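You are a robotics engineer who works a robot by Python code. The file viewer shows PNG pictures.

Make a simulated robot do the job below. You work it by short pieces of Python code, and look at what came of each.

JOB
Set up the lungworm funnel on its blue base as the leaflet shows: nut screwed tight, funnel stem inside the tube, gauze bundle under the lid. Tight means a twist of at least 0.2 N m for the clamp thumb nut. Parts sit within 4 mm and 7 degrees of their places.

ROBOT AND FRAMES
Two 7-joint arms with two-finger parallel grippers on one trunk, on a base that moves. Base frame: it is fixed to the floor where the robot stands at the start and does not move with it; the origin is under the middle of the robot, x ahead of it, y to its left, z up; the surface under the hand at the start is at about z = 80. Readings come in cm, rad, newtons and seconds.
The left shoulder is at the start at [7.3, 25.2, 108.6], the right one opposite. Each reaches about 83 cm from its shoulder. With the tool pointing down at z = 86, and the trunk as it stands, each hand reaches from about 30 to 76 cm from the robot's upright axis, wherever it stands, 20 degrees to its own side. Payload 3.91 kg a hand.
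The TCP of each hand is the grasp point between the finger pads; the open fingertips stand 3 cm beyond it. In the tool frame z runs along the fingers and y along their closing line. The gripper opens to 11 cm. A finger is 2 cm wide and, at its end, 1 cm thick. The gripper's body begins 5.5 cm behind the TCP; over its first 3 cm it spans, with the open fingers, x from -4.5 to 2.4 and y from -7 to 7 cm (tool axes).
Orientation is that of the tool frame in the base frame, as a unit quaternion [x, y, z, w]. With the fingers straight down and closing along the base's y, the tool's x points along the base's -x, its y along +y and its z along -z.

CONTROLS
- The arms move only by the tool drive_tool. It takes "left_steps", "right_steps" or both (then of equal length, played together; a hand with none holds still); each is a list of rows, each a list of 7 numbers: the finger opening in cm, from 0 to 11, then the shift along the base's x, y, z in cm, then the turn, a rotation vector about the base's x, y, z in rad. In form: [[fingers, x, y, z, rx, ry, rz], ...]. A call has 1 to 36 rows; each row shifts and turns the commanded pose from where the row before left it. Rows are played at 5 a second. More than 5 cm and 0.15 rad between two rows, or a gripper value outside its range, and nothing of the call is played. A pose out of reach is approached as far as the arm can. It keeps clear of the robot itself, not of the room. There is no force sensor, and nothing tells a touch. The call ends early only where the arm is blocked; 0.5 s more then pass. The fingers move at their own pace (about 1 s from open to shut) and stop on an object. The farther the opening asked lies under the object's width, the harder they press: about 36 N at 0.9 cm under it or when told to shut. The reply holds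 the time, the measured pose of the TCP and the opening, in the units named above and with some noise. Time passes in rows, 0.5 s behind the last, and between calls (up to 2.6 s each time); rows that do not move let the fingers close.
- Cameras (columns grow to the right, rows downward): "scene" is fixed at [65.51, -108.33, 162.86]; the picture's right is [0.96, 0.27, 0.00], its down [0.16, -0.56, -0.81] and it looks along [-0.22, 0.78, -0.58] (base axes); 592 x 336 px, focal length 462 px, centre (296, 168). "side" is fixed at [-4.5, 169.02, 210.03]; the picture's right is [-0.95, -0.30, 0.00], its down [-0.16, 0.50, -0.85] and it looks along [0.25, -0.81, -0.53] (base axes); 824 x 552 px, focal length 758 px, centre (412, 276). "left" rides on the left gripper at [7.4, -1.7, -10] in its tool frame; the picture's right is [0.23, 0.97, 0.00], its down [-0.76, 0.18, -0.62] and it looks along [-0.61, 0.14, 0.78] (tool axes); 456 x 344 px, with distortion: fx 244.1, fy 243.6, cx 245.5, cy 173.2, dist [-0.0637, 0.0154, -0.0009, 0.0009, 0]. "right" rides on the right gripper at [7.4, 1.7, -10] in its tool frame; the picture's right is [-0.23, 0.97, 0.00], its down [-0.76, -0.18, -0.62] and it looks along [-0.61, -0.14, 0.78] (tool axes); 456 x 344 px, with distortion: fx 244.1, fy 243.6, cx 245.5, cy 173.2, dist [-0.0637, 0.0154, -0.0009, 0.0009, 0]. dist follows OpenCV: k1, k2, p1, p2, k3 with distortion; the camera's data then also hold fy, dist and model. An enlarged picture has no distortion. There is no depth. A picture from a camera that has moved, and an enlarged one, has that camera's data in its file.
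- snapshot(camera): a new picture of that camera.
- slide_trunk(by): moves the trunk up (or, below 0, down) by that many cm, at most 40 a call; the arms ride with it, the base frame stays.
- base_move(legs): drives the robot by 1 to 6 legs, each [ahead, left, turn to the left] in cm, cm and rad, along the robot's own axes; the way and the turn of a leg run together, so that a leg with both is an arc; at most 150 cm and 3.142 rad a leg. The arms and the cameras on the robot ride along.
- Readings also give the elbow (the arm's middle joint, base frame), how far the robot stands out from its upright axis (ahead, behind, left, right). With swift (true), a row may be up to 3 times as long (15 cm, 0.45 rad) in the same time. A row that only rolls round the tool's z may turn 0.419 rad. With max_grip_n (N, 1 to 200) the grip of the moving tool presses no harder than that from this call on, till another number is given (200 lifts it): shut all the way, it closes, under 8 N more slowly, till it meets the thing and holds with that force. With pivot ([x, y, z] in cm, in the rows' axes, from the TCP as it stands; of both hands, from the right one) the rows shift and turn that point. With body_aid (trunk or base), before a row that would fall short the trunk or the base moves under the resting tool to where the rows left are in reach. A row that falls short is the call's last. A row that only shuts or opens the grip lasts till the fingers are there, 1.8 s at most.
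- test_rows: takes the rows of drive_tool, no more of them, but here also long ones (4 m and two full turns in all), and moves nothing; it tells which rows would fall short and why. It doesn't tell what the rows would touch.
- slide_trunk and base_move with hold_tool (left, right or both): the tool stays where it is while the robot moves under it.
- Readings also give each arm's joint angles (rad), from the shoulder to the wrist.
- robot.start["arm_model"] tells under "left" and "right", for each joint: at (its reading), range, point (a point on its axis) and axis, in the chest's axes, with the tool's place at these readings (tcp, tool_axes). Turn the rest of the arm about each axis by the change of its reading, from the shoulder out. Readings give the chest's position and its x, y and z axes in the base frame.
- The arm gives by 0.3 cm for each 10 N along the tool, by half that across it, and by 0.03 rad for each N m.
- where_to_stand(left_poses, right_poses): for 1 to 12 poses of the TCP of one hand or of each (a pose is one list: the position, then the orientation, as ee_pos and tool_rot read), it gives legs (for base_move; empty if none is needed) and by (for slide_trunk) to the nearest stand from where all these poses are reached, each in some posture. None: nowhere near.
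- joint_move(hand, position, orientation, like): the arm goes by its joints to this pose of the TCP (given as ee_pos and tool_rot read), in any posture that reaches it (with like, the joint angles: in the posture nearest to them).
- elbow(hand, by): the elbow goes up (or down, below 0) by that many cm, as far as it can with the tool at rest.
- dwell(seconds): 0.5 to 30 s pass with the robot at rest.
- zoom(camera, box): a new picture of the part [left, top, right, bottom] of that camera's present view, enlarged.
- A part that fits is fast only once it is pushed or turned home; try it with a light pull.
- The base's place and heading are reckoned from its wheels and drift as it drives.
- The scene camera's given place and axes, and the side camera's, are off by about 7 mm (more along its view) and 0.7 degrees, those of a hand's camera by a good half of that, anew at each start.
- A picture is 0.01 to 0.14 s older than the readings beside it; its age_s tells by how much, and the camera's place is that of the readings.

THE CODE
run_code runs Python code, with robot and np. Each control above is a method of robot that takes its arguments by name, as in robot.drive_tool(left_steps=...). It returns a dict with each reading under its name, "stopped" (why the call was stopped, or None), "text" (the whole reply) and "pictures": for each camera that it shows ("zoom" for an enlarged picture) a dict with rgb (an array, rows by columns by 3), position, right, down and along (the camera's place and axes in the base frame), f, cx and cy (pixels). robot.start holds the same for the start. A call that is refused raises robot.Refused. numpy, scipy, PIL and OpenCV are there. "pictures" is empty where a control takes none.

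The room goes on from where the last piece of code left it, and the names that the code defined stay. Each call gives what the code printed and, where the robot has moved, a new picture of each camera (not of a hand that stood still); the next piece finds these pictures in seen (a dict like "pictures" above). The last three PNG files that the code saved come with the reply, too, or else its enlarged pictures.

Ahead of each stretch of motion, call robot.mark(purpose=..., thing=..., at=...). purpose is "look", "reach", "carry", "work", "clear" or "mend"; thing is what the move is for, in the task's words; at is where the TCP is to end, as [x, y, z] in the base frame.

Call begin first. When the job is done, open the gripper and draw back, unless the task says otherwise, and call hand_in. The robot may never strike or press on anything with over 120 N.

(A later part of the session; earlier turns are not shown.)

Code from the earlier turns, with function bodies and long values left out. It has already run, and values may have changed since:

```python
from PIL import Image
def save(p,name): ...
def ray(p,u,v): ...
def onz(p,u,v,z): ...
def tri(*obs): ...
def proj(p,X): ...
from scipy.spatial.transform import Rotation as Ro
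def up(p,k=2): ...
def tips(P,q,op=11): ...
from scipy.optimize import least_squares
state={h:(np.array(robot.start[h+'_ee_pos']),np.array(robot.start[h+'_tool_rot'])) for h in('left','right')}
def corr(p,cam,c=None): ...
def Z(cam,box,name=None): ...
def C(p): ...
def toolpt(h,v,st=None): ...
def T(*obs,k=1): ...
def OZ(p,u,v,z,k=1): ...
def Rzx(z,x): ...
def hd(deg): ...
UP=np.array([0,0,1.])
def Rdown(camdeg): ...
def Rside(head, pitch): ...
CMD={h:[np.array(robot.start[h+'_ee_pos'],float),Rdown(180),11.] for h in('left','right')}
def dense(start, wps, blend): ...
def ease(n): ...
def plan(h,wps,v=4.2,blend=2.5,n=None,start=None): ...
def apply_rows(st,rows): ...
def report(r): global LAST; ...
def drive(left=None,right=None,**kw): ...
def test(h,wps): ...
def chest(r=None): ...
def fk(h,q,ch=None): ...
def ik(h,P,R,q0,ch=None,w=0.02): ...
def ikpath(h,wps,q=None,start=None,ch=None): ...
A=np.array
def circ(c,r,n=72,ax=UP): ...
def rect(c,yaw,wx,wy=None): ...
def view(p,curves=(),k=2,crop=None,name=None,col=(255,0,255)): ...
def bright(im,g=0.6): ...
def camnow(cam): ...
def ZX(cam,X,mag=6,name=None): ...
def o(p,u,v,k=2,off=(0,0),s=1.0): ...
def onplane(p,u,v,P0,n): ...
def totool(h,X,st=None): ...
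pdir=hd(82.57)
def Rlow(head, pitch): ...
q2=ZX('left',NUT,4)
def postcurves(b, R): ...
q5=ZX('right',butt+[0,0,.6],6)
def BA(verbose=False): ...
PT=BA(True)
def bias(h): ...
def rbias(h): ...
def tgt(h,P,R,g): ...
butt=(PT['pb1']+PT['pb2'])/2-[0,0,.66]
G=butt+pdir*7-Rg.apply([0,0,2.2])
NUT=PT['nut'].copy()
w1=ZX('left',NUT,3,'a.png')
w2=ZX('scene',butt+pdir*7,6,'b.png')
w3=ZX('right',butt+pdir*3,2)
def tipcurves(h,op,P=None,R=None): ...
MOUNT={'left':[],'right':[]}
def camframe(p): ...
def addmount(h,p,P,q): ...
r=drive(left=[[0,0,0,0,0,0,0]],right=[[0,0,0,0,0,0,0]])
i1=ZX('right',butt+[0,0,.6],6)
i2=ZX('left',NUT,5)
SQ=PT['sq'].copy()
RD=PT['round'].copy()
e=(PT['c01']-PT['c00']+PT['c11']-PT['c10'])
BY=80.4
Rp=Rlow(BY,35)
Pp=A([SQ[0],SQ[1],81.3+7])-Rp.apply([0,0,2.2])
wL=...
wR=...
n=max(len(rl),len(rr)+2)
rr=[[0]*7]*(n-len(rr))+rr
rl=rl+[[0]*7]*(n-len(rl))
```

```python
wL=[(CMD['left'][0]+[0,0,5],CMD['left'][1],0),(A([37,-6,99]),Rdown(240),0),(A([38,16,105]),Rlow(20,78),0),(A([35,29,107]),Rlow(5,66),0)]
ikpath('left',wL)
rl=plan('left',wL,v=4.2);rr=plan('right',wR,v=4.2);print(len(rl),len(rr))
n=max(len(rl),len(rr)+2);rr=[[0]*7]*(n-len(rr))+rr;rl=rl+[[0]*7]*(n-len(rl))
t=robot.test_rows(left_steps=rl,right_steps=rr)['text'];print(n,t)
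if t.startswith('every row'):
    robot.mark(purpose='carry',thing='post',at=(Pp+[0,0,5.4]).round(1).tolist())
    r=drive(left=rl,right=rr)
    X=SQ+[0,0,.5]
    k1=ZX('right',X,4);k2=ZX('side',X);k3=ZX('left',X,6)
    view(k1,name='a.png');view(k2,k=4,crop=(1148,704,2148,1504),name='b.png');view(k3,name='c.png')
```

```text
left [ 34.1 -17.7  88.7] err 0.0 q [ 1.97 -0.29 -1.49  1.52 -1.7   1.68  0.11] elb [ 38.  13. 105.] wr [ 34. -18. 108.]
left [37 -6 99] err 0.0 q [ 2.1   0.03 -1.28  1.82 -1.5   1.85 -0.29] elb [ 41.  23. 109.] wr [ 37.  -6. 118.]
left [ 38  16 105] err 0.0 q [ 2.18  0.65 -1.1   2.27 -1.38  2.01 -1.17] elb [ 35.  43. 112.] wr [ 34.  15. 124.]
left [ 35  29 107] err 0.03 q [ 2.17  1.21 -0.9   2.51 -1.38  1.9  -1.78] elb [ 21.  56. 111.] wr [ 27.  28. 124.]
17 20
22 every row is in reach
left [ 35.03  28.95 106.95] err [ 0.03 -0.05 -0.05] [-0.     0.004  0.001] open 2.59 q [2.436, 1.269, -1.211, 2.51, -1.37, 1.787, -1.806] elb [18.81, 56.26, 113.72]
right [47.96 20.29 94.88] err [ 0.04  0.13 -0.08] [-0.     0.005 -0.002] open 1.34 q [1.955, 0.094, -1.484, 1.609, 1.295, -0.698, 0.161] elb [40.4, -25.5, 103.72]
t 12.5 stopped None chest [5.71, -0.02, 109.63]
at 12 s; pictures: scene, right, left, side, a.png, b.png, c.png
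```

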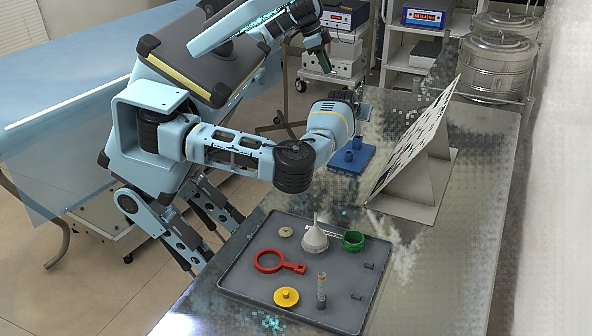

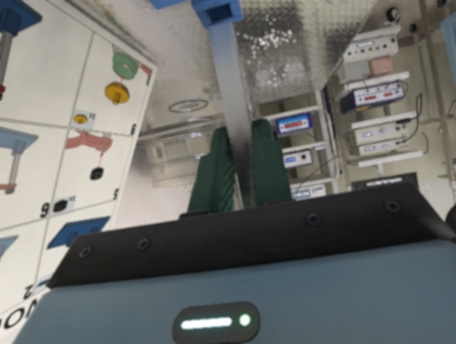

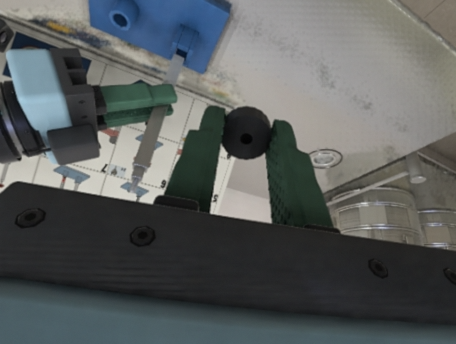

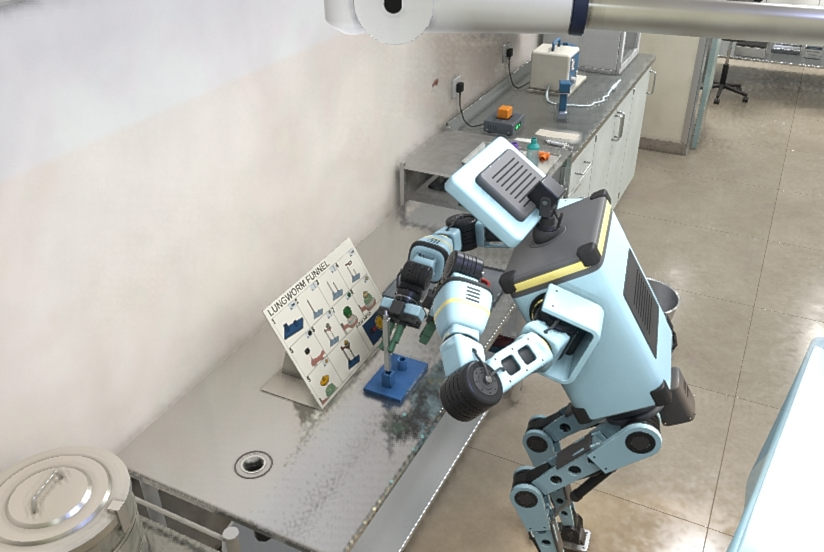

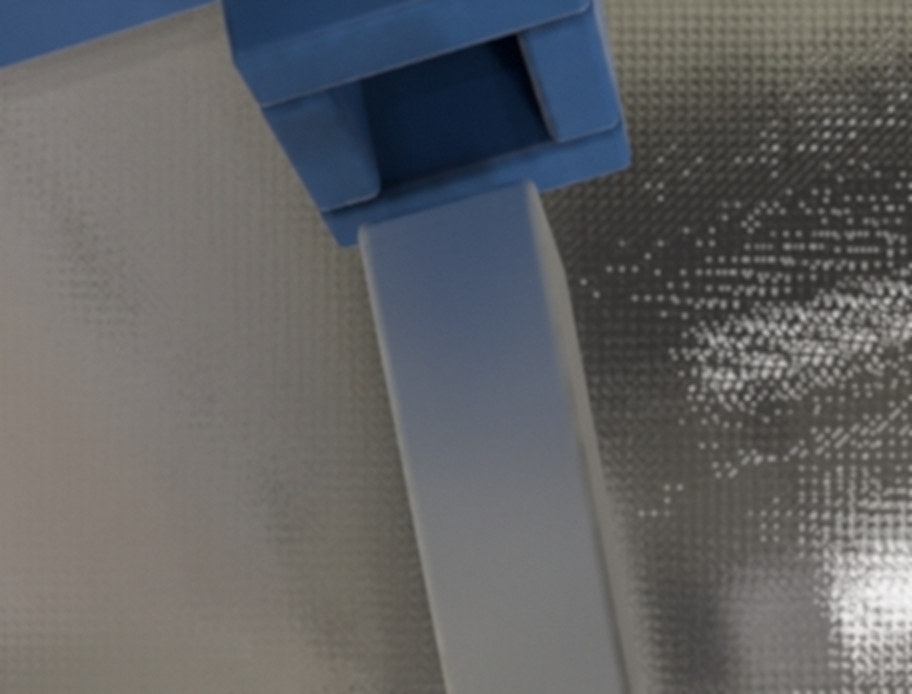

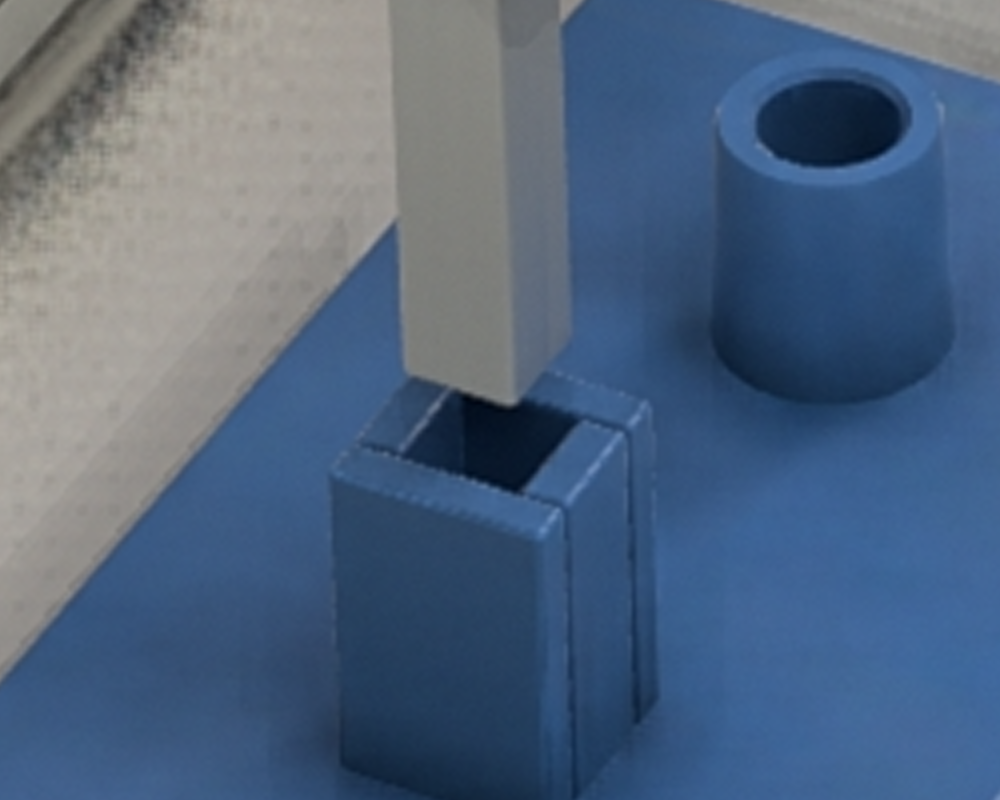

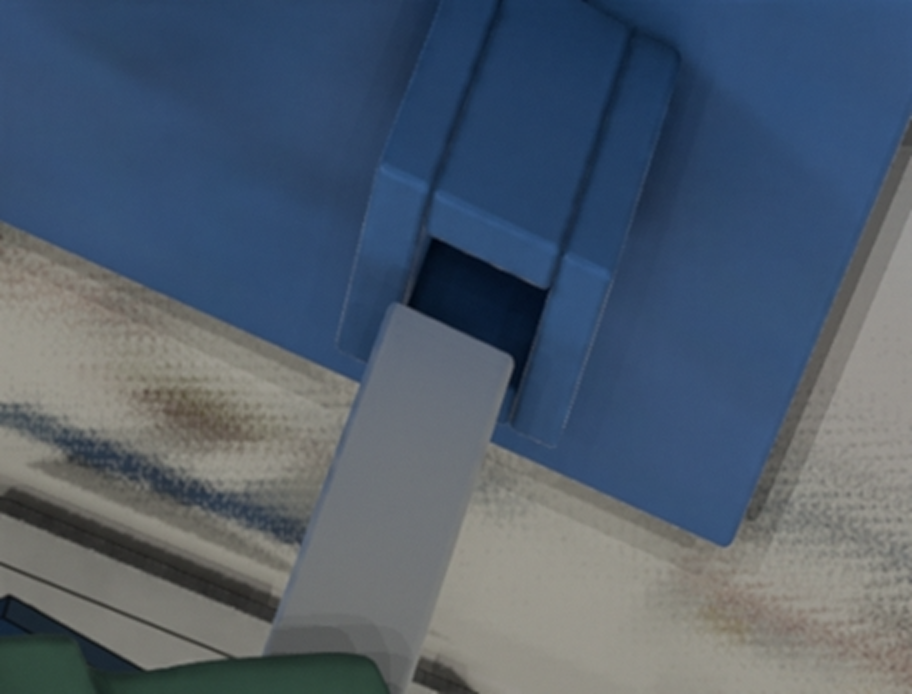

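```python
def relfit(obs,model,x0,prior=None,sp=.12,verbose=True):
    # obs: (o(...), key); model(x)->{key:point}; each picture's camera may shift a little
    pics=[]
    for ob,_ in obs:
        if not any(ob[0] is p for p in pics):pics.append(ob[0])
    keys=list(x0);n=len(keys);CP=[C(p) for p in pics]
    idx=[[ob[0] is p for p in pics].index(True) for ob,_ in obs]
    def res(x,raw=False):
        d=dict(zip(keys,x[:n]));M=model(d);off=x[n:].reshape(-1,3);r=[]
        for (ob,k),i in zip(obs,idx):
            Y=M[k] if not callable(k) else k(d)
            uv=proj(CP[i],Y+off[i])
            if len(uv)==1: e=uv[0]-ob[1:3]
            else:   # point on a curve
                a_,b_=uv[:-1],uv[1:];dd=b_-a_;t=np.clip(((A(ob[1:3])-a_)*dd).sum(1)/((dd*dd).sum(1)+1e-12),0,1);c=a_+dd*t[:,None]-A(ob[1:3]);j=np.argmin((c*c).sum(1))
                e=A([(dd[j,0]*c[j,1]-dd[j,1]*c[j,0])/(np.linalg.norm(dd[j])+1e-9),0])
            r.append(e if raw else e/ob[3])
        if raw:return r
        return np.r_[np.concatenate(r),off.ravel()/sp,[(d[k]-x0[k])/s for k,s in (prior or {}).items()]]
    s=least_squares(res,np.r_[[x0[k] for k in keys],np.zeros(3*len(pics))])
    sd=np.sqrt(np.diag(np.linalg.pinv(s.jac.T@s.jac)))
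    print({k:(round(float(v),3),round(float(e),3)) for k,v,e in zip(keys,s.x,sd)})
    if verbose:
        print('cam shifts',[(p['cam'],o_.round(2).tolist()) for p,o_ in zip(pics,s.x[n:].reshape(-1,3))])
        print([(ob[0]['cam'][:2],k,e.round(1).tolist()) for (ob,k),e in zip(obs,res(s.x,True))])
    return dict(zip(keys,s.x[:n]))
EX,EY=hd(BY-90),hd(BY)
def m_post(d):
    M={}
    for i,a_ in((1,'H'),(-1,'L')):
        for j,b_ in((1,'H'),(-1,'L')):
            M['o'+a_+b_]=SQ+EX*i*d['ox']/2+EY*j*d['oy']/2
            M['i'+a_+b_]=SQ+EX*i*d['ix']/2+EY*j*d['iy']/2
            M['b'+a_+b_]=SQ+EX*d['dx']+EY*d['dy']+UP*d['dz']+(hd(BY-90+d['yaw'])*i+hd(BY+d['yaw'])*j)*d['w']/2
    return M
of=(1148,704)
ob=[(o(k1,*uv),k) for k,uv in dict(oHL=(236,62),oHH=(342,248),oLH=(632,165),iHL=(358,82),iLL=(519,36),iHH=(381,196),iLH=(554,141),bHL=(358,227),bLL=(534,178),bLH=(567,275)).items()]
ob+=[(o(k2,*uv,4,of,.5),k) for k,uv in dict(oHH=(331,470),oLH=(545,537),oLL=(653,404),iHH=(402,455),iLH=(525,492),iLL=(582,420),bHH=(405,372),bLH=(514,407),bLL=(570,337)).items()]
ob+=[(o(k3,*uv),k) for k,uv in dict(oLL=(382,166),oLH=(612,273),oHH=(553,448),oHL=(336,346),iLL=(430,235),iLH=(551,290),bLL=(393,300),bLH=(516,356)).items()]
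d=relfit(ob,m_post,dict(ox=2.6,oy=2.4,ix=1.42,iy=1.42,dx=0,dy=0,dz=1,yaw=0,w=1.32))
k4=ZX('side',SQ+[0,0,10],4);k5=ZX('left',SQ+[0,0,10],2.2)
bb=SQ+EX*d['dx']+EY*d['dy']+UP*d['dz']
view(k4,postcurves(bb,Rzx(UP,EX)),k=3,crop=(900,300,1600,1356),name='a.png');view(k5,postcurves(bb,Rzx(UP,EX)),name='b.png')
```

```text
{'ox': (2.589, 0.015), 'oy': (2.56, 0.016), 'ix': (1.391, 0.014), 'iy': (1.364, 0.017), 'dx': (0.085, 0.009), 'dy': (-0.087, 0.012), 'dz': (1.063, 0.01), 'yaw': (0.186, 0.539), 'w': (1.357, 0.012)}
cam shifts [('right', [0.01, 0.21, 0.18]), ('side', [0.02, 0.04, -0.02]), ('left', [0.0, 0.22, -0.06])]
[('ri', 'oHL', [1.4, -0.2]), ('ri', 'oHH', [-0.0, -0.1]), ('ri', 'oLH', [1.7, -0.4]), ('ri', 'iHL', [-8.1, 3.3]), ('ri', 'iLL', [1.0, -0.3]), ('ri', 'iHH', [4.6, -3.1]), ('ri', 'iLH', [-0.1, 0.8]), ('ri', 'bHL', [0.4, 0.8]), ('ri', 'bLL', [-0.0, 0.1]), ('ri', 'bLH', [-0.5, -1.4]), ('si', 'oHH', [0.5, 0.3]), ('si', 'oLH', [-0.4, 0.2]), ('si', 'oLL', [0.2, -0.0]), ('si', 'iHH', [1.4, 0.1]), ('si', 'iLH', [-1.1, -0.3]), ('si', 'iLL', [-0.6, -0.1]), ('si', 'bHH', [-0.4, 0.0]), ('si', 'bLH', [-0.0, -0.1]), ('si', 'bLL', [0.6, -0.3]), ('le', 'oLL', [0.6, -1.6]), ('le', 'oLH', [0.5, 0.6]), ('le', 'oHH', [0.6, -0.5]), ('le', 'oHL', [1.0, 1.1]), ('le', 'iLL', [-1.8, -0.6]), ('le', 'iLH', [-2.0, 0.7]), ('le', 'bLL', [0.5, -0.0]), ('le', 'bLH', [0.2, 0.4])]
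at 12 s; pictures: a.png, b.png
```

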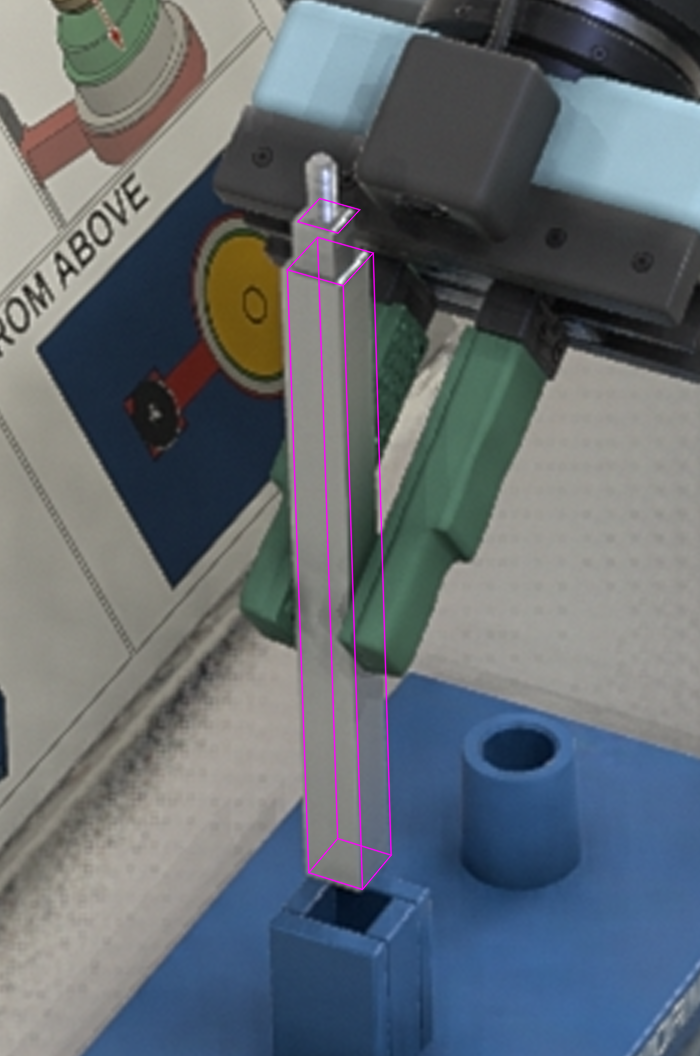

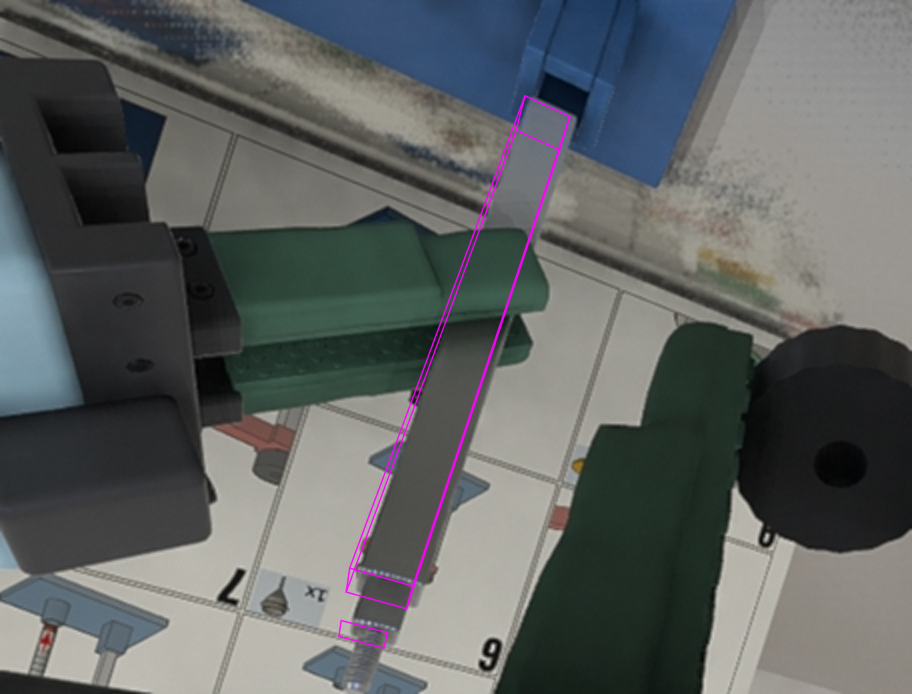

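```python
k6=ZX('left',bb+[0,0,16.6],6);k7=ZX('side',bb+[0,0,16.6],6)
Image.fromarray(bright(view(k6),.7)).save('a.png');view(k7,k=5,crop=(1660,1000,2460,1700),name='b.png')
k8=ZX('right',SQ+[0,0,.3],6);Image.fromarray(bright(view(k8),.7)).save('c.png')
```

```text
at 12 s; pictures: a.png, b.png, c.png
```

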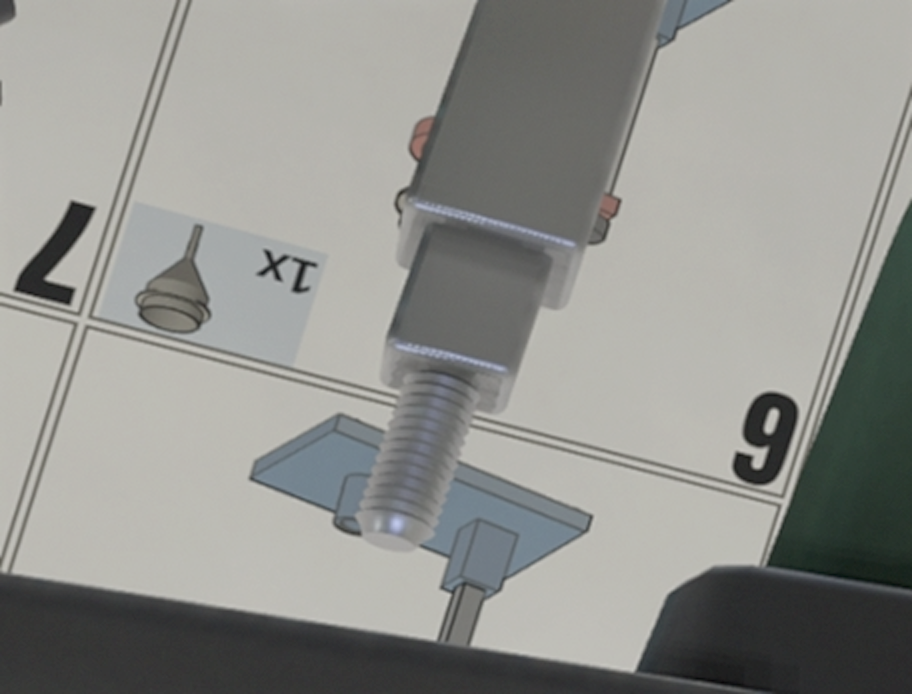

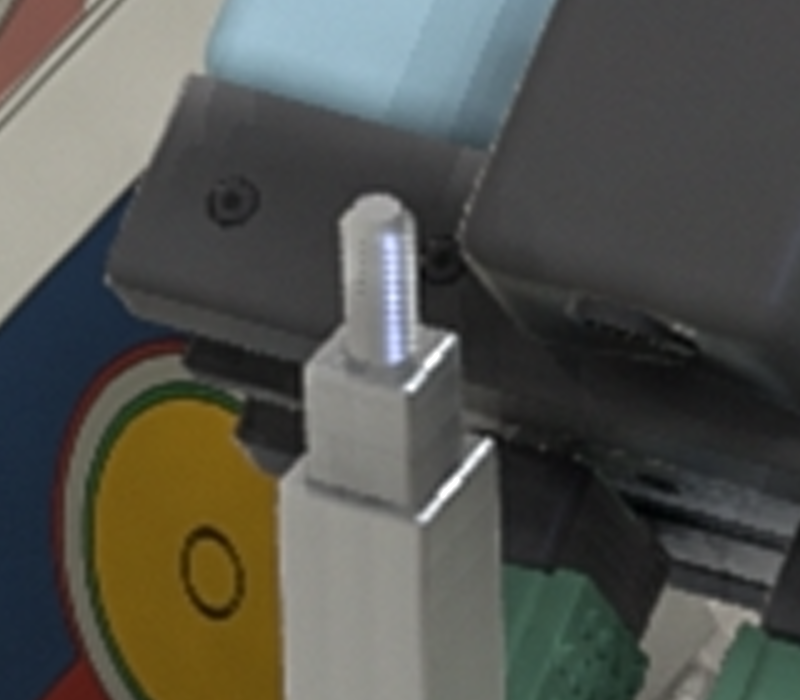

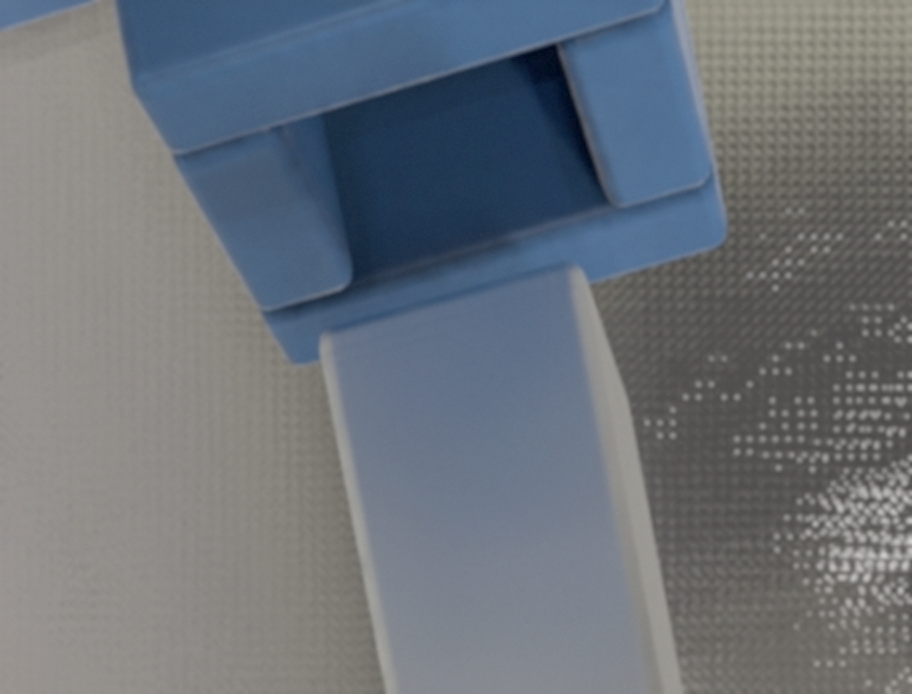

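```python
def relfit(obs,model,x0,prior=None,sp=.12,verbose=True):
    cams=sorted({ob[0]['cam'] for ob,_ in obs});keys=list(x0);n=len(keys);CP=[C(ob[0]) for ob,_ in obs]
    def res(x,raw=False):
        d=dict(zip(keys,x[:n]));M=model(d);off=x[n:].reshape(-1,3);r=[]
        for (ob,k),cp in zip(obs,CP):
            uv=proj(cp,M[k]+off[cams.index(ob[0]['cam'])])
            if len(uv)==1: e=uv[0]-ob[1:3]
            else:
                a_,b_=uv[:-1],uv[1:];dd=b_-a_;t=np.clip(((A(ob[1:3])-a_)*dd).sum(1)/((dd*dd).sum(1)+1e-12),0,1);c=a_+dd*t[:,None]-A(ob[1:3]);j=np.argmin((c*c).sum(1))
                e=A([(dd[j,0]*c[j,1]-dd[j,1]*c[j,0])/(np.linalg.norm(dd[j])+1e-9)])
            r.append(e if raw else e/ob[3])
        if raw:return r
        return np.r_[np.concatenate(r),off.ravel()/sp,[(d[k]-x0[k])/s for k,s in (prior or {}).items()]]
    s=least_squares(res,np.r_[[x0[k] for k in keys],np.zeros(3*len(cams))])
    sd=np.sqrt(np.diag(np.linalg.pinv(s.jac.T@s.jac)))
    print({k:(round(float(v),3),round(float(e),3)) for k,v,e in zip(keys,s.x,sd)})
    global SHIFT;SHIFT=dict(zip(cams,s.x[n:].reshape(-1,3)))
    if verbose:
        print('cam shifts',{c:v.round(2).tolist() for c,v in SHIFT.items()})
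        print([(ob[0]['cam'][:2],k,e.round(1).tolist()) for (ob,k),e in zip(obs,res(s.x,True))])
    return dict(zip(keys,s.x[:n]))
RB=Rzx(UP,EX)
def m_post(d):
    M={};R=RB*Ro.from_rotvec(np.radians([d['rx'],d['ry'],d['yaw']]));b=SQ+RB.apply([d['dx'],d['dy'],d['dz']])
    for i,a_ in((1,'H'),(-1,'L')):
        for j,b_ in((1,'H'),(-1,'L')):
            M['o'+a_+b_]=SQ+(EX*i+EY*j)*d['o']/2
            M['i'+a_+b_]=SQ+(EX*i+EY*j)*d['i']/2
            M['b'+a_+b_]=b+R.apply([i*d['w']/2,j*d['w']/2,0])
            M['s'+a_+b_]=b+R.apply([i*d['w']/2,j*d['w']/2,d['L']])
            M['t'+a_+b_]=b+R.apply([i*d['tw']/2,j*d['tw']/2,d['L']+d['tl']])
    M['stud']=b+R.apply([0,0,d['L']+d['tl']+d['sl']])
    return M
def O_(p,dct,k=2,off=(0,0),s=1.): return [(o(p,*uv,k,off,s),key) for key,uv in dct.items()]
ob=O_(k8,dict(iHL=(279,126),iLL=(557,45),iHH=(355,284),iLH=(614,207),oHL=(133,84),oHH=(292,366),oLH=(727,240),bHL=(318,336),bLL=(579,262),bLH=(628,402)),s=1.5)
ob+=O_(k2,dict(oHH=(331,470),oLH=(545,537),oLL=(653,404),iHH=(402,455),iLH=(525,492),iLL=(582,420),bHH=(405,372),bLH=(514,407),bLL=(570,337)),4,(1148,704),.6)
ob+=O_(k3,dict(oLL=(382,166),oLH=(612,273),oHH=(553,448),oHL=(336,346),iLL=(430,235),iLH=(551,290),bLL=(393,300),bLH=(516,356)))
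ob+=O_(k6,dict(sLL=(408,199),sLH=(587,244),sHL=(397,264),sHH=(568,309),tLL=(388,339),tLH=(516,370),tHL=(380,385),tHH=(503,414),stud=(392,541)),s=1.5)
ob+=O_(k7,dict(sHH=(280,482),sLH=(420,521),sLL=(495,437),tHH=(305,364),tLH=(407,393),tLL=(459,335),stud=(376,206)),5,(1660,1000),.6)
d=relfit(ob,m_post,dict(o=2.58,i=1.42,dx=0,dy=0,dz=1,yaw=0,rx=0,ry=0,w=1.32,L=16,tw=.95,tl=1.15,sl=1.4));dpost=d
```

```text
{'o': (2.573, 0.012), 'i': (1.427, 0.011), 'dx': (0.067, 0.009), 'dy': (-0.082, 0.013), 'dz': (1.061, 0.01), 'yaw': (0.404, 0.418), 'rx': (-0.01, 0.051), 'ry': (0.328, 0.059), 'w': (1.348, 0.01), 'L': (15.925, 0.022), 'tw': (0.959, 0.016), 'tl': (1.129, 0.015), 'sl': (1.437, 0.022)}
cam shifts {'left': [0.11, 0.2, -0.17], 'right': [0.02, 0.14, 0.21], 'side': [0.02, 0.05, -0.0]}
[('ri', 'iHL', [1.3, -1.0]), ('ri', 'iLL', [0.8, -1.8]), ('ri', 'iHH', [1.8, -0.4]), ('ri', 'iLH', [-1.8, 1.8]), ('ri', 'oHL', [-0.1, 0.3]), ('ri', 'oHH', [-1.1, 0.1]), ('ri', 'oLH', [0.3, 0.8]), ('ri', 'bHL', [-0.6, 0.1]), ('ri', 'bLL', [-0.4, -0.0]), ('ri', 'bLH', [-0.4, 0.0]), ('si', 'oHH', [0.4, 0.3]), ('si', 'oLH', [-0.8, 0.1]), ('si', 'oLL', [-0.0, -0.3]), ('si', 'iHH', [0.6, 0.2]), ('si', 'iLH', [-1.2, 0.1]), ('si', 'iLL', [-0.0, -0.5]), ('si', 'bHH', [-0.0, 0.2]), ('si', 'bLH', [0.2, -0.3]), ('si', 'bLL', [0.7, -0.4]), ('le', 'oLL', [0.4, -0.9]), ('le', 'oLH', [0.4, 1.2]), ('le', 'oHH', [0.8, -0.8]), ('le', 'oHL', [1.1, 0.7]), ('le', 'iLL', [-3.0, -1.6]), ('le', 'iLH', [-0.6, 1.0]), ('le', 'bLL', [1.0, -0.1]), ('le', 'bLH', [0.1, -0.1]), ('le', 'sLL', [0.4, -0.3]), ('le', 'sLH', [-2.1, 1.7]), ('le', 'sHL', [1.1, 0.1]), ('le', 'sHH', [-1.3, 0.4]), ('le', 'tLL', [0.2, -0.0]), ('le', 'tLH', [-0.6, 1.2]), ('le', 'tHL', [1.1, -1.4]), ('le', 'tHH', [0.7, -0.0]), ('le', 'stud', [-0.2, -0.4]), ('si',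 'sHH', [-0.5, 0.3]), ('si', 'sLH', [0.1, 0.3]), ('si', 'sLL', [0.3, 0.4]), ('si', 'tHH', [-0.1, 0.1]), ('si', 'tLH', [-0.1, -0.1]), ('si', 'tLL', [0.3, -0.3]), ('si', 'stud', [0.2, -0.2])]
at 12 s; pictures: none, as the robot has not moved
```

```python
def nudge(h,dp,rot=None,about=None,g=None,st=None):
    P,R,g0=st or CMD[h];dR=Ro.from_rotvec(rot if rot is not None else [0,0,0])
    if about is not None: P=A(about)+dR.apply(P-A(about))
    return (P+A(dp),dR*R,g0 if g is None else g)
bb=SQ+RB.apply([d['dx'],d['dy'],d['dz']])
w=nudge('right',RB.apply([-d['dx'],-d['dy'],-.85]),RB.apply(np.radians([0,-.33,-.2])),bb)
robot.mark(purpose='carry',thing='post',at=Pp.round(1).tolist())
r=drive(right=plan('right',[w],n=2))
k1=ZX('right',SQ+[0,0,.3],6);k2=ZX('side',SQ+[0,0,.5]);k3=ZX('left',SQ+[0,0,.5],6)
Image.fromarray(bright(view(k1),.7)).save('a.png');view(k2,k=4,crop=(1148,704,2148,1504),name='b.png');Image.fromarray(bright(view(k3),.7)).save('c.png')
```

```text
left [ 35.03  28.97 106.94] err [ 0.03 -0.03 -0.06] [-0.     0.004  0.001] open 2.59 q [2.436, 1.269, -1.211, 2.51, -1.37, 1.787, -1.806] elb [18.81, 56.26, 113.72]
right [47.9  20.45 94.06] err [ 0.09  0.19 -0.05] [0.001 0.003 0.001] open 1.34 q [1.939, 0.094, -1.494, 1.613, 1.265, -0.686, 0.169] elb [40.16, -25.52, 103.18]
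t 13.1 stopped None chest [5.72, 0.0, 109.63]
at 13 s; pictures: scene, right, side, a.png, b.png, c.png
```

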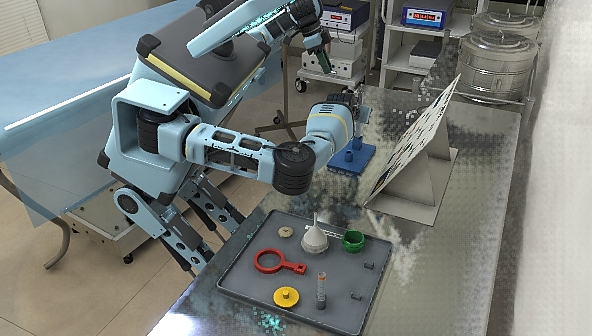

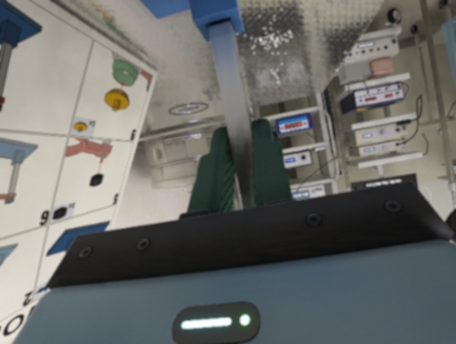

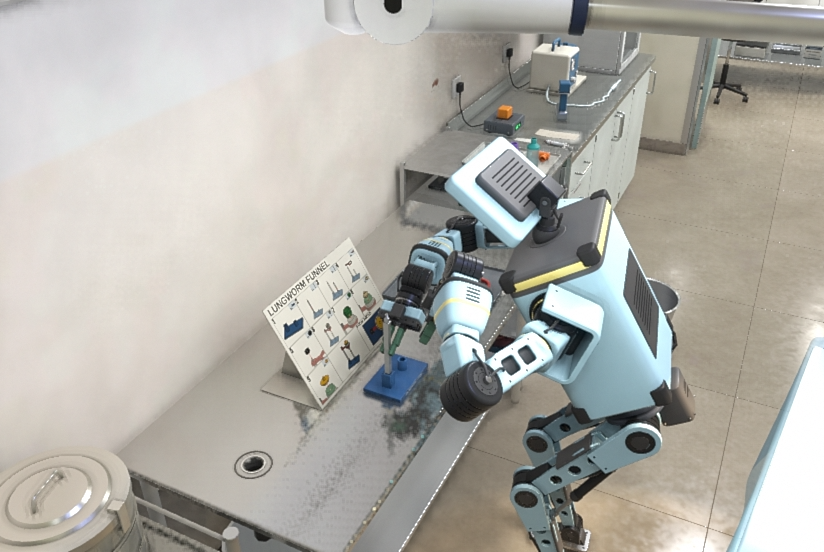

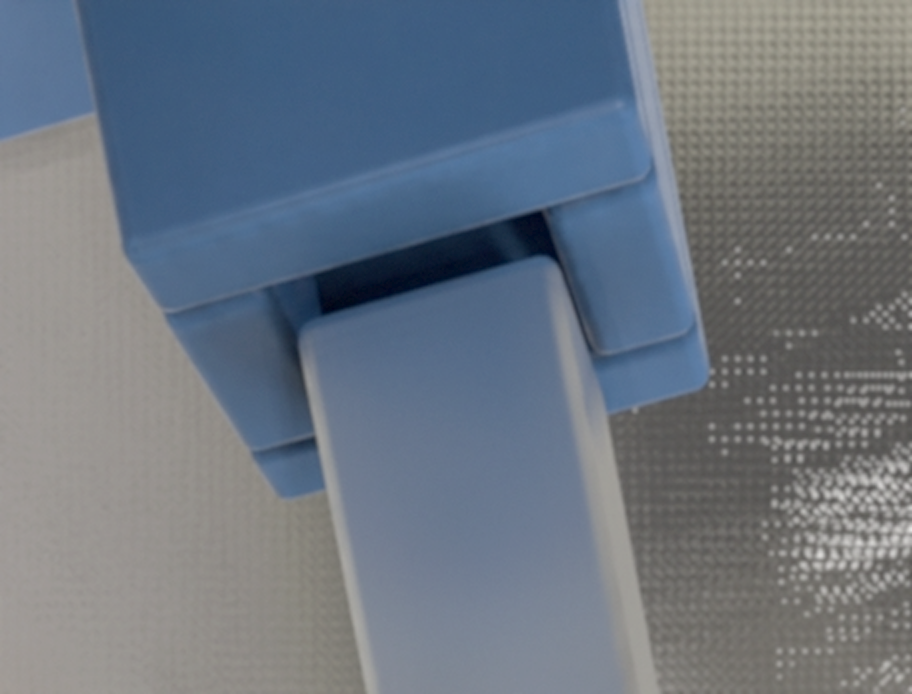

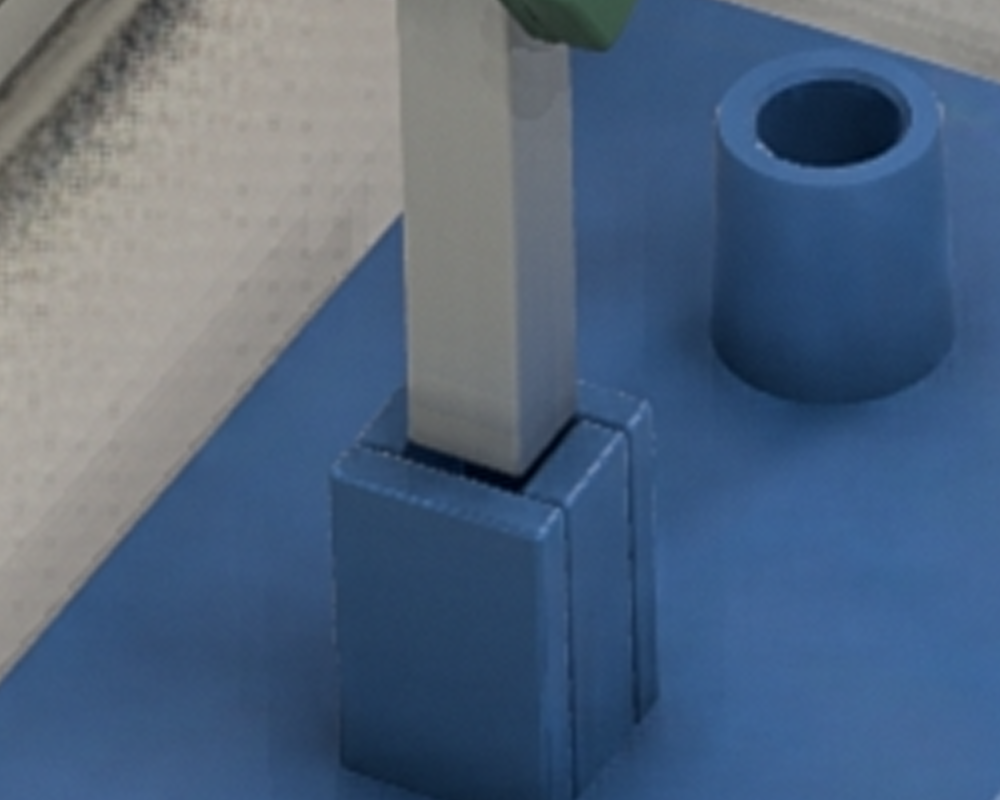

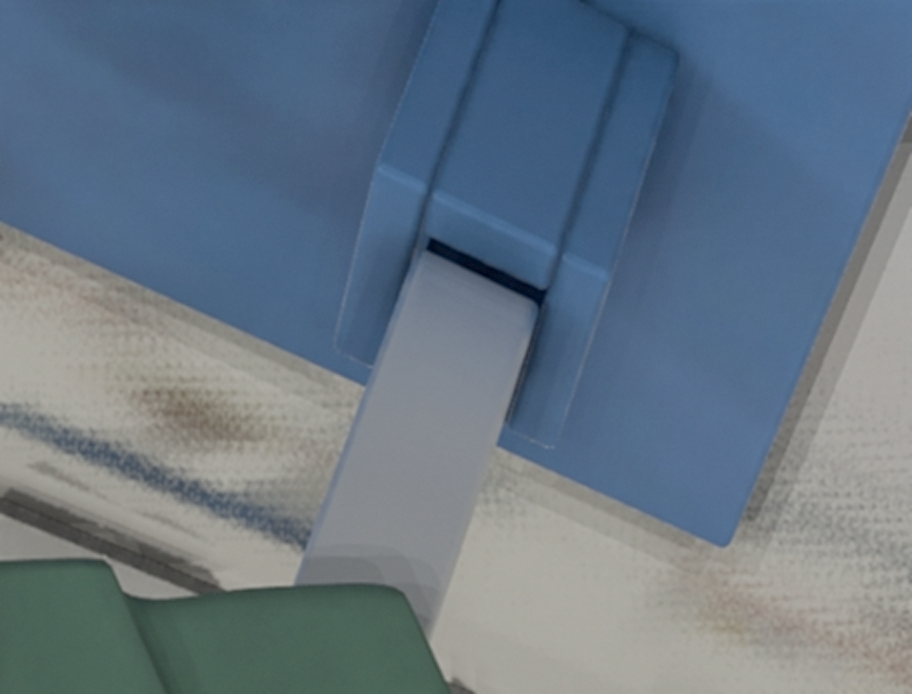

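```python
ob=O_(k1,dict(iHL=(270,287),iLL=(545,209),iLH=(598,356),oHL=(125,250),oHH=(284,501),oLH=(711,384),bHL=(296,325),bLL=(556,252)),s=1.5)
ob+=O_(k2,dict(oHH=(331,470),oLH=(545,537),oLL=(653,404),iHH=(402,455),iLH=(525,492),iLL=(582,420),bHH=(409,442),bLH=(520,478),bLL=(576,410)),4,(1148,704),.6)
ob+=O_(k3,dict(oLL=(380,166),oLH=(610,273),oHH=(551,448),oHL=(334,346),iLL=(428,235),iLH=(549,290),bLL=(421,248),bLH=(541,304)))
d=relfit(ob,m_post,dict(dpost,ry=0,dx=0,dy=0,dz=.2),prior=dict(rx=.01,ry=.01,L=.01,tw=.01,tl=.01,sl=.01,w=.01),verbose=False)
```

```text
{'o': (2.571, 0.012), 'i': (1.423, 0.012), 'dx': (-0.021, 0.011), 'dy': (0.015, 0.014), 'dz': (0.188, 0.011), 'yaw': (-0.281, 0.702), 'rx': (-0.01, 0.01), 'ry': (-0.0, 0.01), 'w': (1.348, 0.008), 'L': (15.925, 0.01), 'tw': (0.959, 0.01), 'tl': (1.129, 0.01), 'sl': (1.437, 0.01)}
at 13 s; pictures: none, as the robot has not moved
```

```python
robot.mark(purpose='work',thing='post',at=Pp.round(1).tolist())
e0=bias('right').copy()
r=drive(right=plan('right',[nudge('right',RB.apply([.02,-.01,-.1])),nudge('right',RB.apply([.02,-.01,-1.2]))],n=3,blend=0))
if bias('right')[2]-e0[2]<.25 and not r['stopped']:
    r=drive(right=plan('right',[nudge('right',[0,0,-3.4])],n=6))
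k2=ZX('side',SQ+[0,0,6]);k6=ZX('left',SQ+[0,0,12.5],6);k7=ZX('side',SQ+[0,0,12.5],6)
view(k2,k=2,crop=(500,200,1200,1000),name='a.png');Image.fromarray(bright(view(k6),.7)).save('b.png');view(k7,k=5,crop=(1660,1000,2460,1700),name='c.png')
```

```text
left [ 35.04  28.99 106.93] err [ 0.04 -0.01 -0.07] [-0.     0.004  0.001] open 2.59 q [2.435, 1.271, -1.211, 2.512, -1.37, 1.785, -1.806] elb [18.58, 56.26, 113.89]
right [47.88 20.43 92.87] err [ 0.05  0.19 -0.04] [ 0.008 -0.002  0.001] open 1.34 q [1.929, 0.099, -1.517, 1.616, 1.246, -0.654, 0.175] elb [40.49, -25.69, 102.84]
t 14.2 stopped None chest [5.72, 0.02, 109.65]
left [ 35.04  28.99 106.93] err [ 0.04 -0.01 -0.07] [-0.     0.004  0.001] open 2.59 q [2.435, 1.271, -1.211, 2.512, -1.37, 1.785, -1.806] elb [18.58, 56.26, 113.89]
right [47.95 20.5  89.79] err [0.12 0.26 0.28] [ 0.006 -0.002 -0.   ] open 1.34 q [1.869, 0.098, -1.545, 1.593, 1.199, -0.618, 0.159] elb [39.8, -25.55, 100.89]
t 15.9 stopped None chest [5.72, 0.02, 109.65]
at 16 s; pictures: scene, right, side, a.png, b.png, c.png
```

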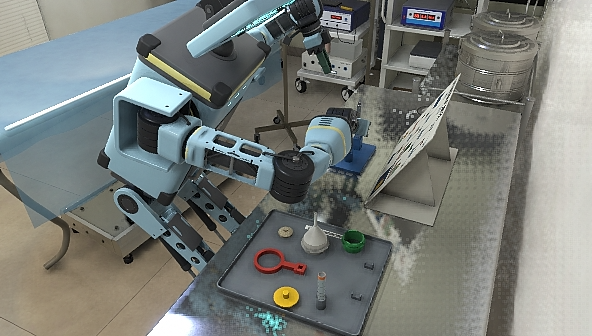

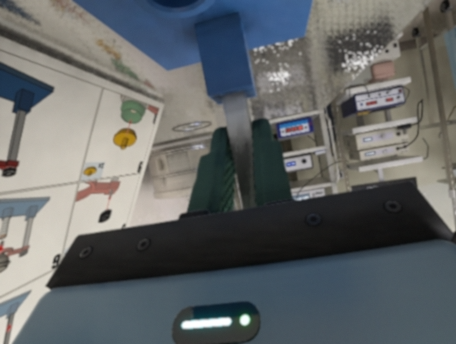

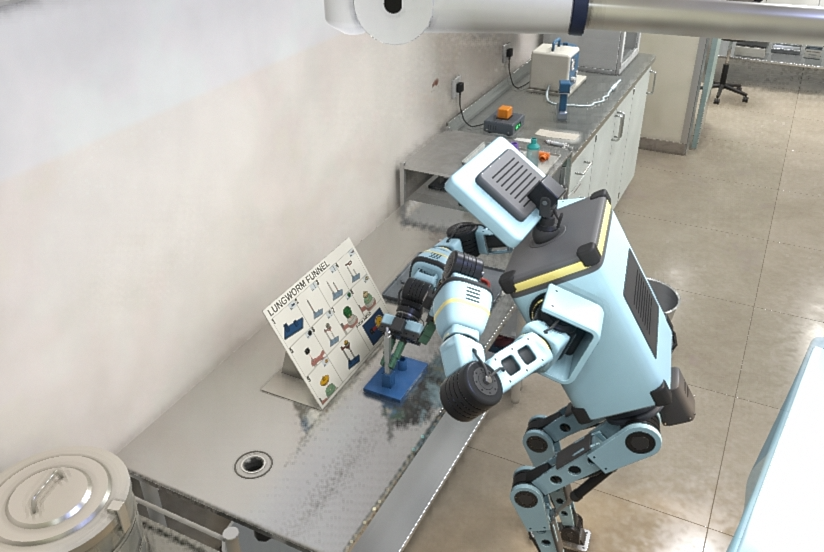

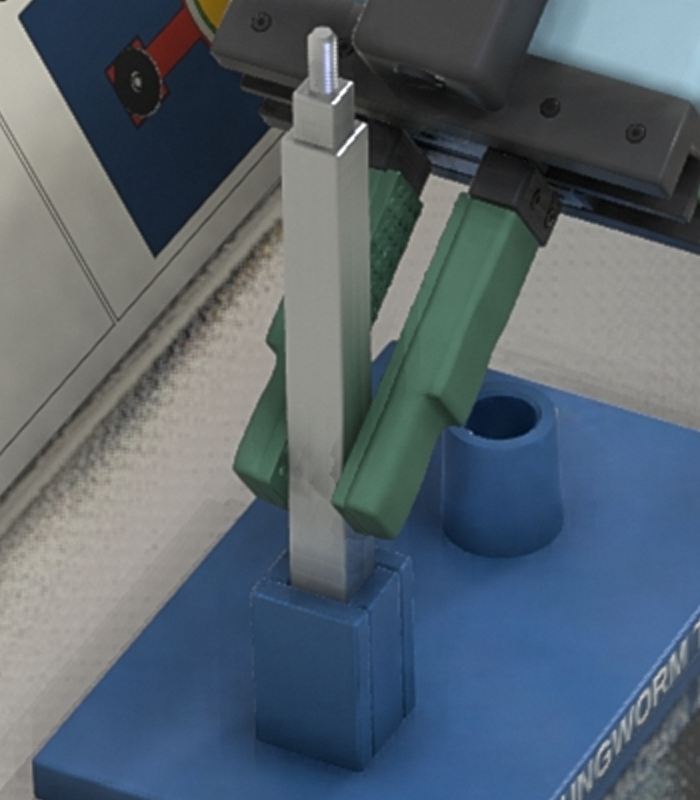

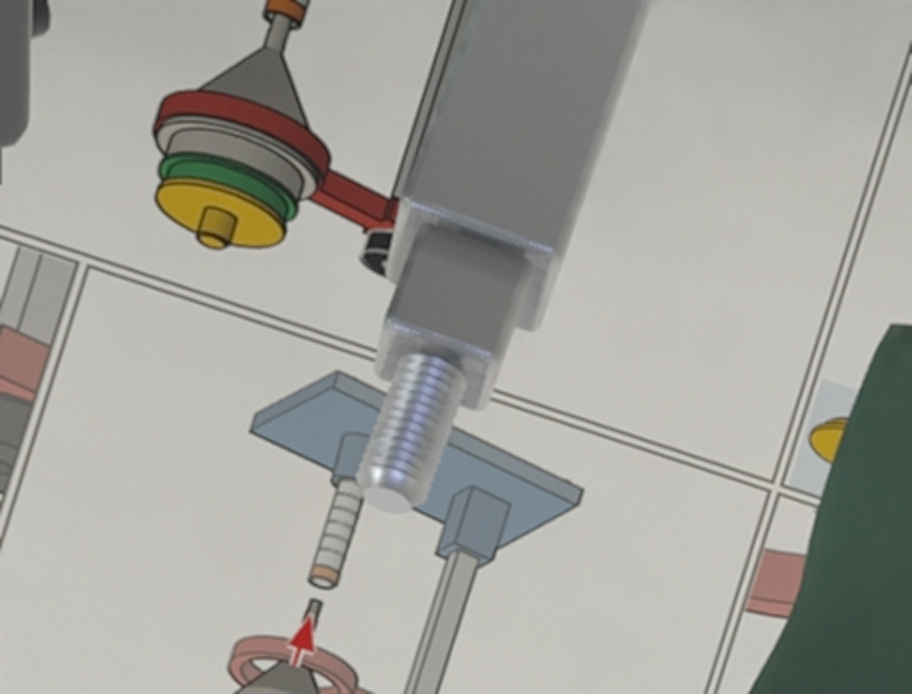

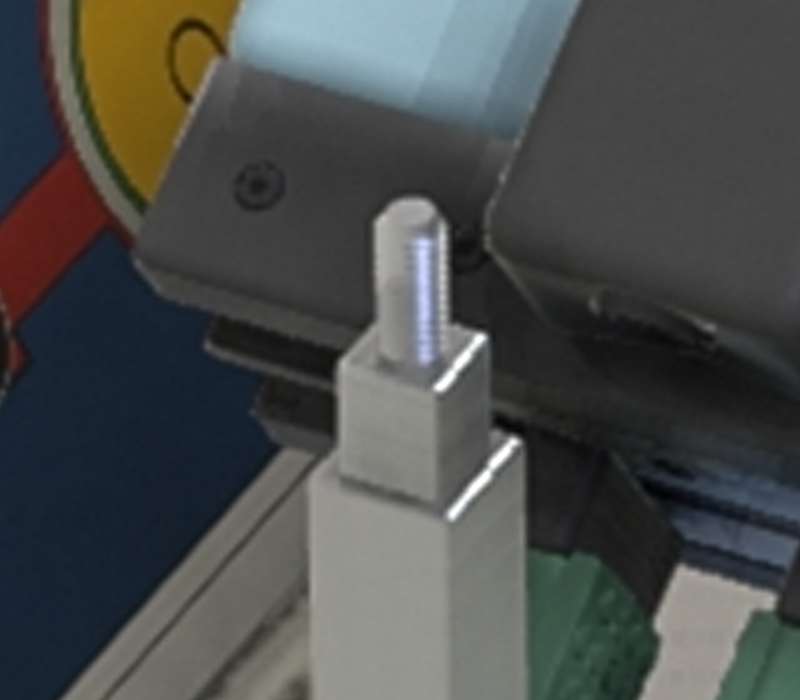

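```python
obS=O_(k3,dict(oLL=(380,166),oLH=(610,273),oHH=(551,448),oHL=(334,346)))
k3b=ZX('left',SQ+[0,0,.5],6);k2b=ZX('side',SQ+[0,0,.5])
Image.fromarray(bright(view(k3b),.7)).save('a.png');view(k2b,k=4,crop=(1148,704,2148,1504),name='b.png')
print(T((k6,(388+.5)/2-.5,(500+.5)/2-.5),(k7,(410+1660+.5)/5-.5,(211+1000+.5)/5-.5)),'expected stud top z',81.3+15.925+1.129+1.437)
k9=ZX('side',[47.5,18,81.3]);view(k9,[A([PT[k] for k in('c00','c10','c11','c01','c00')])],k=1,name='c.png')
```

```text
(array([48.07, 21.97, 99.96]), [0.07, 0.07]) expected stud top z 99.791
at 16 s; pictures: a.png, b.png, c.png
```

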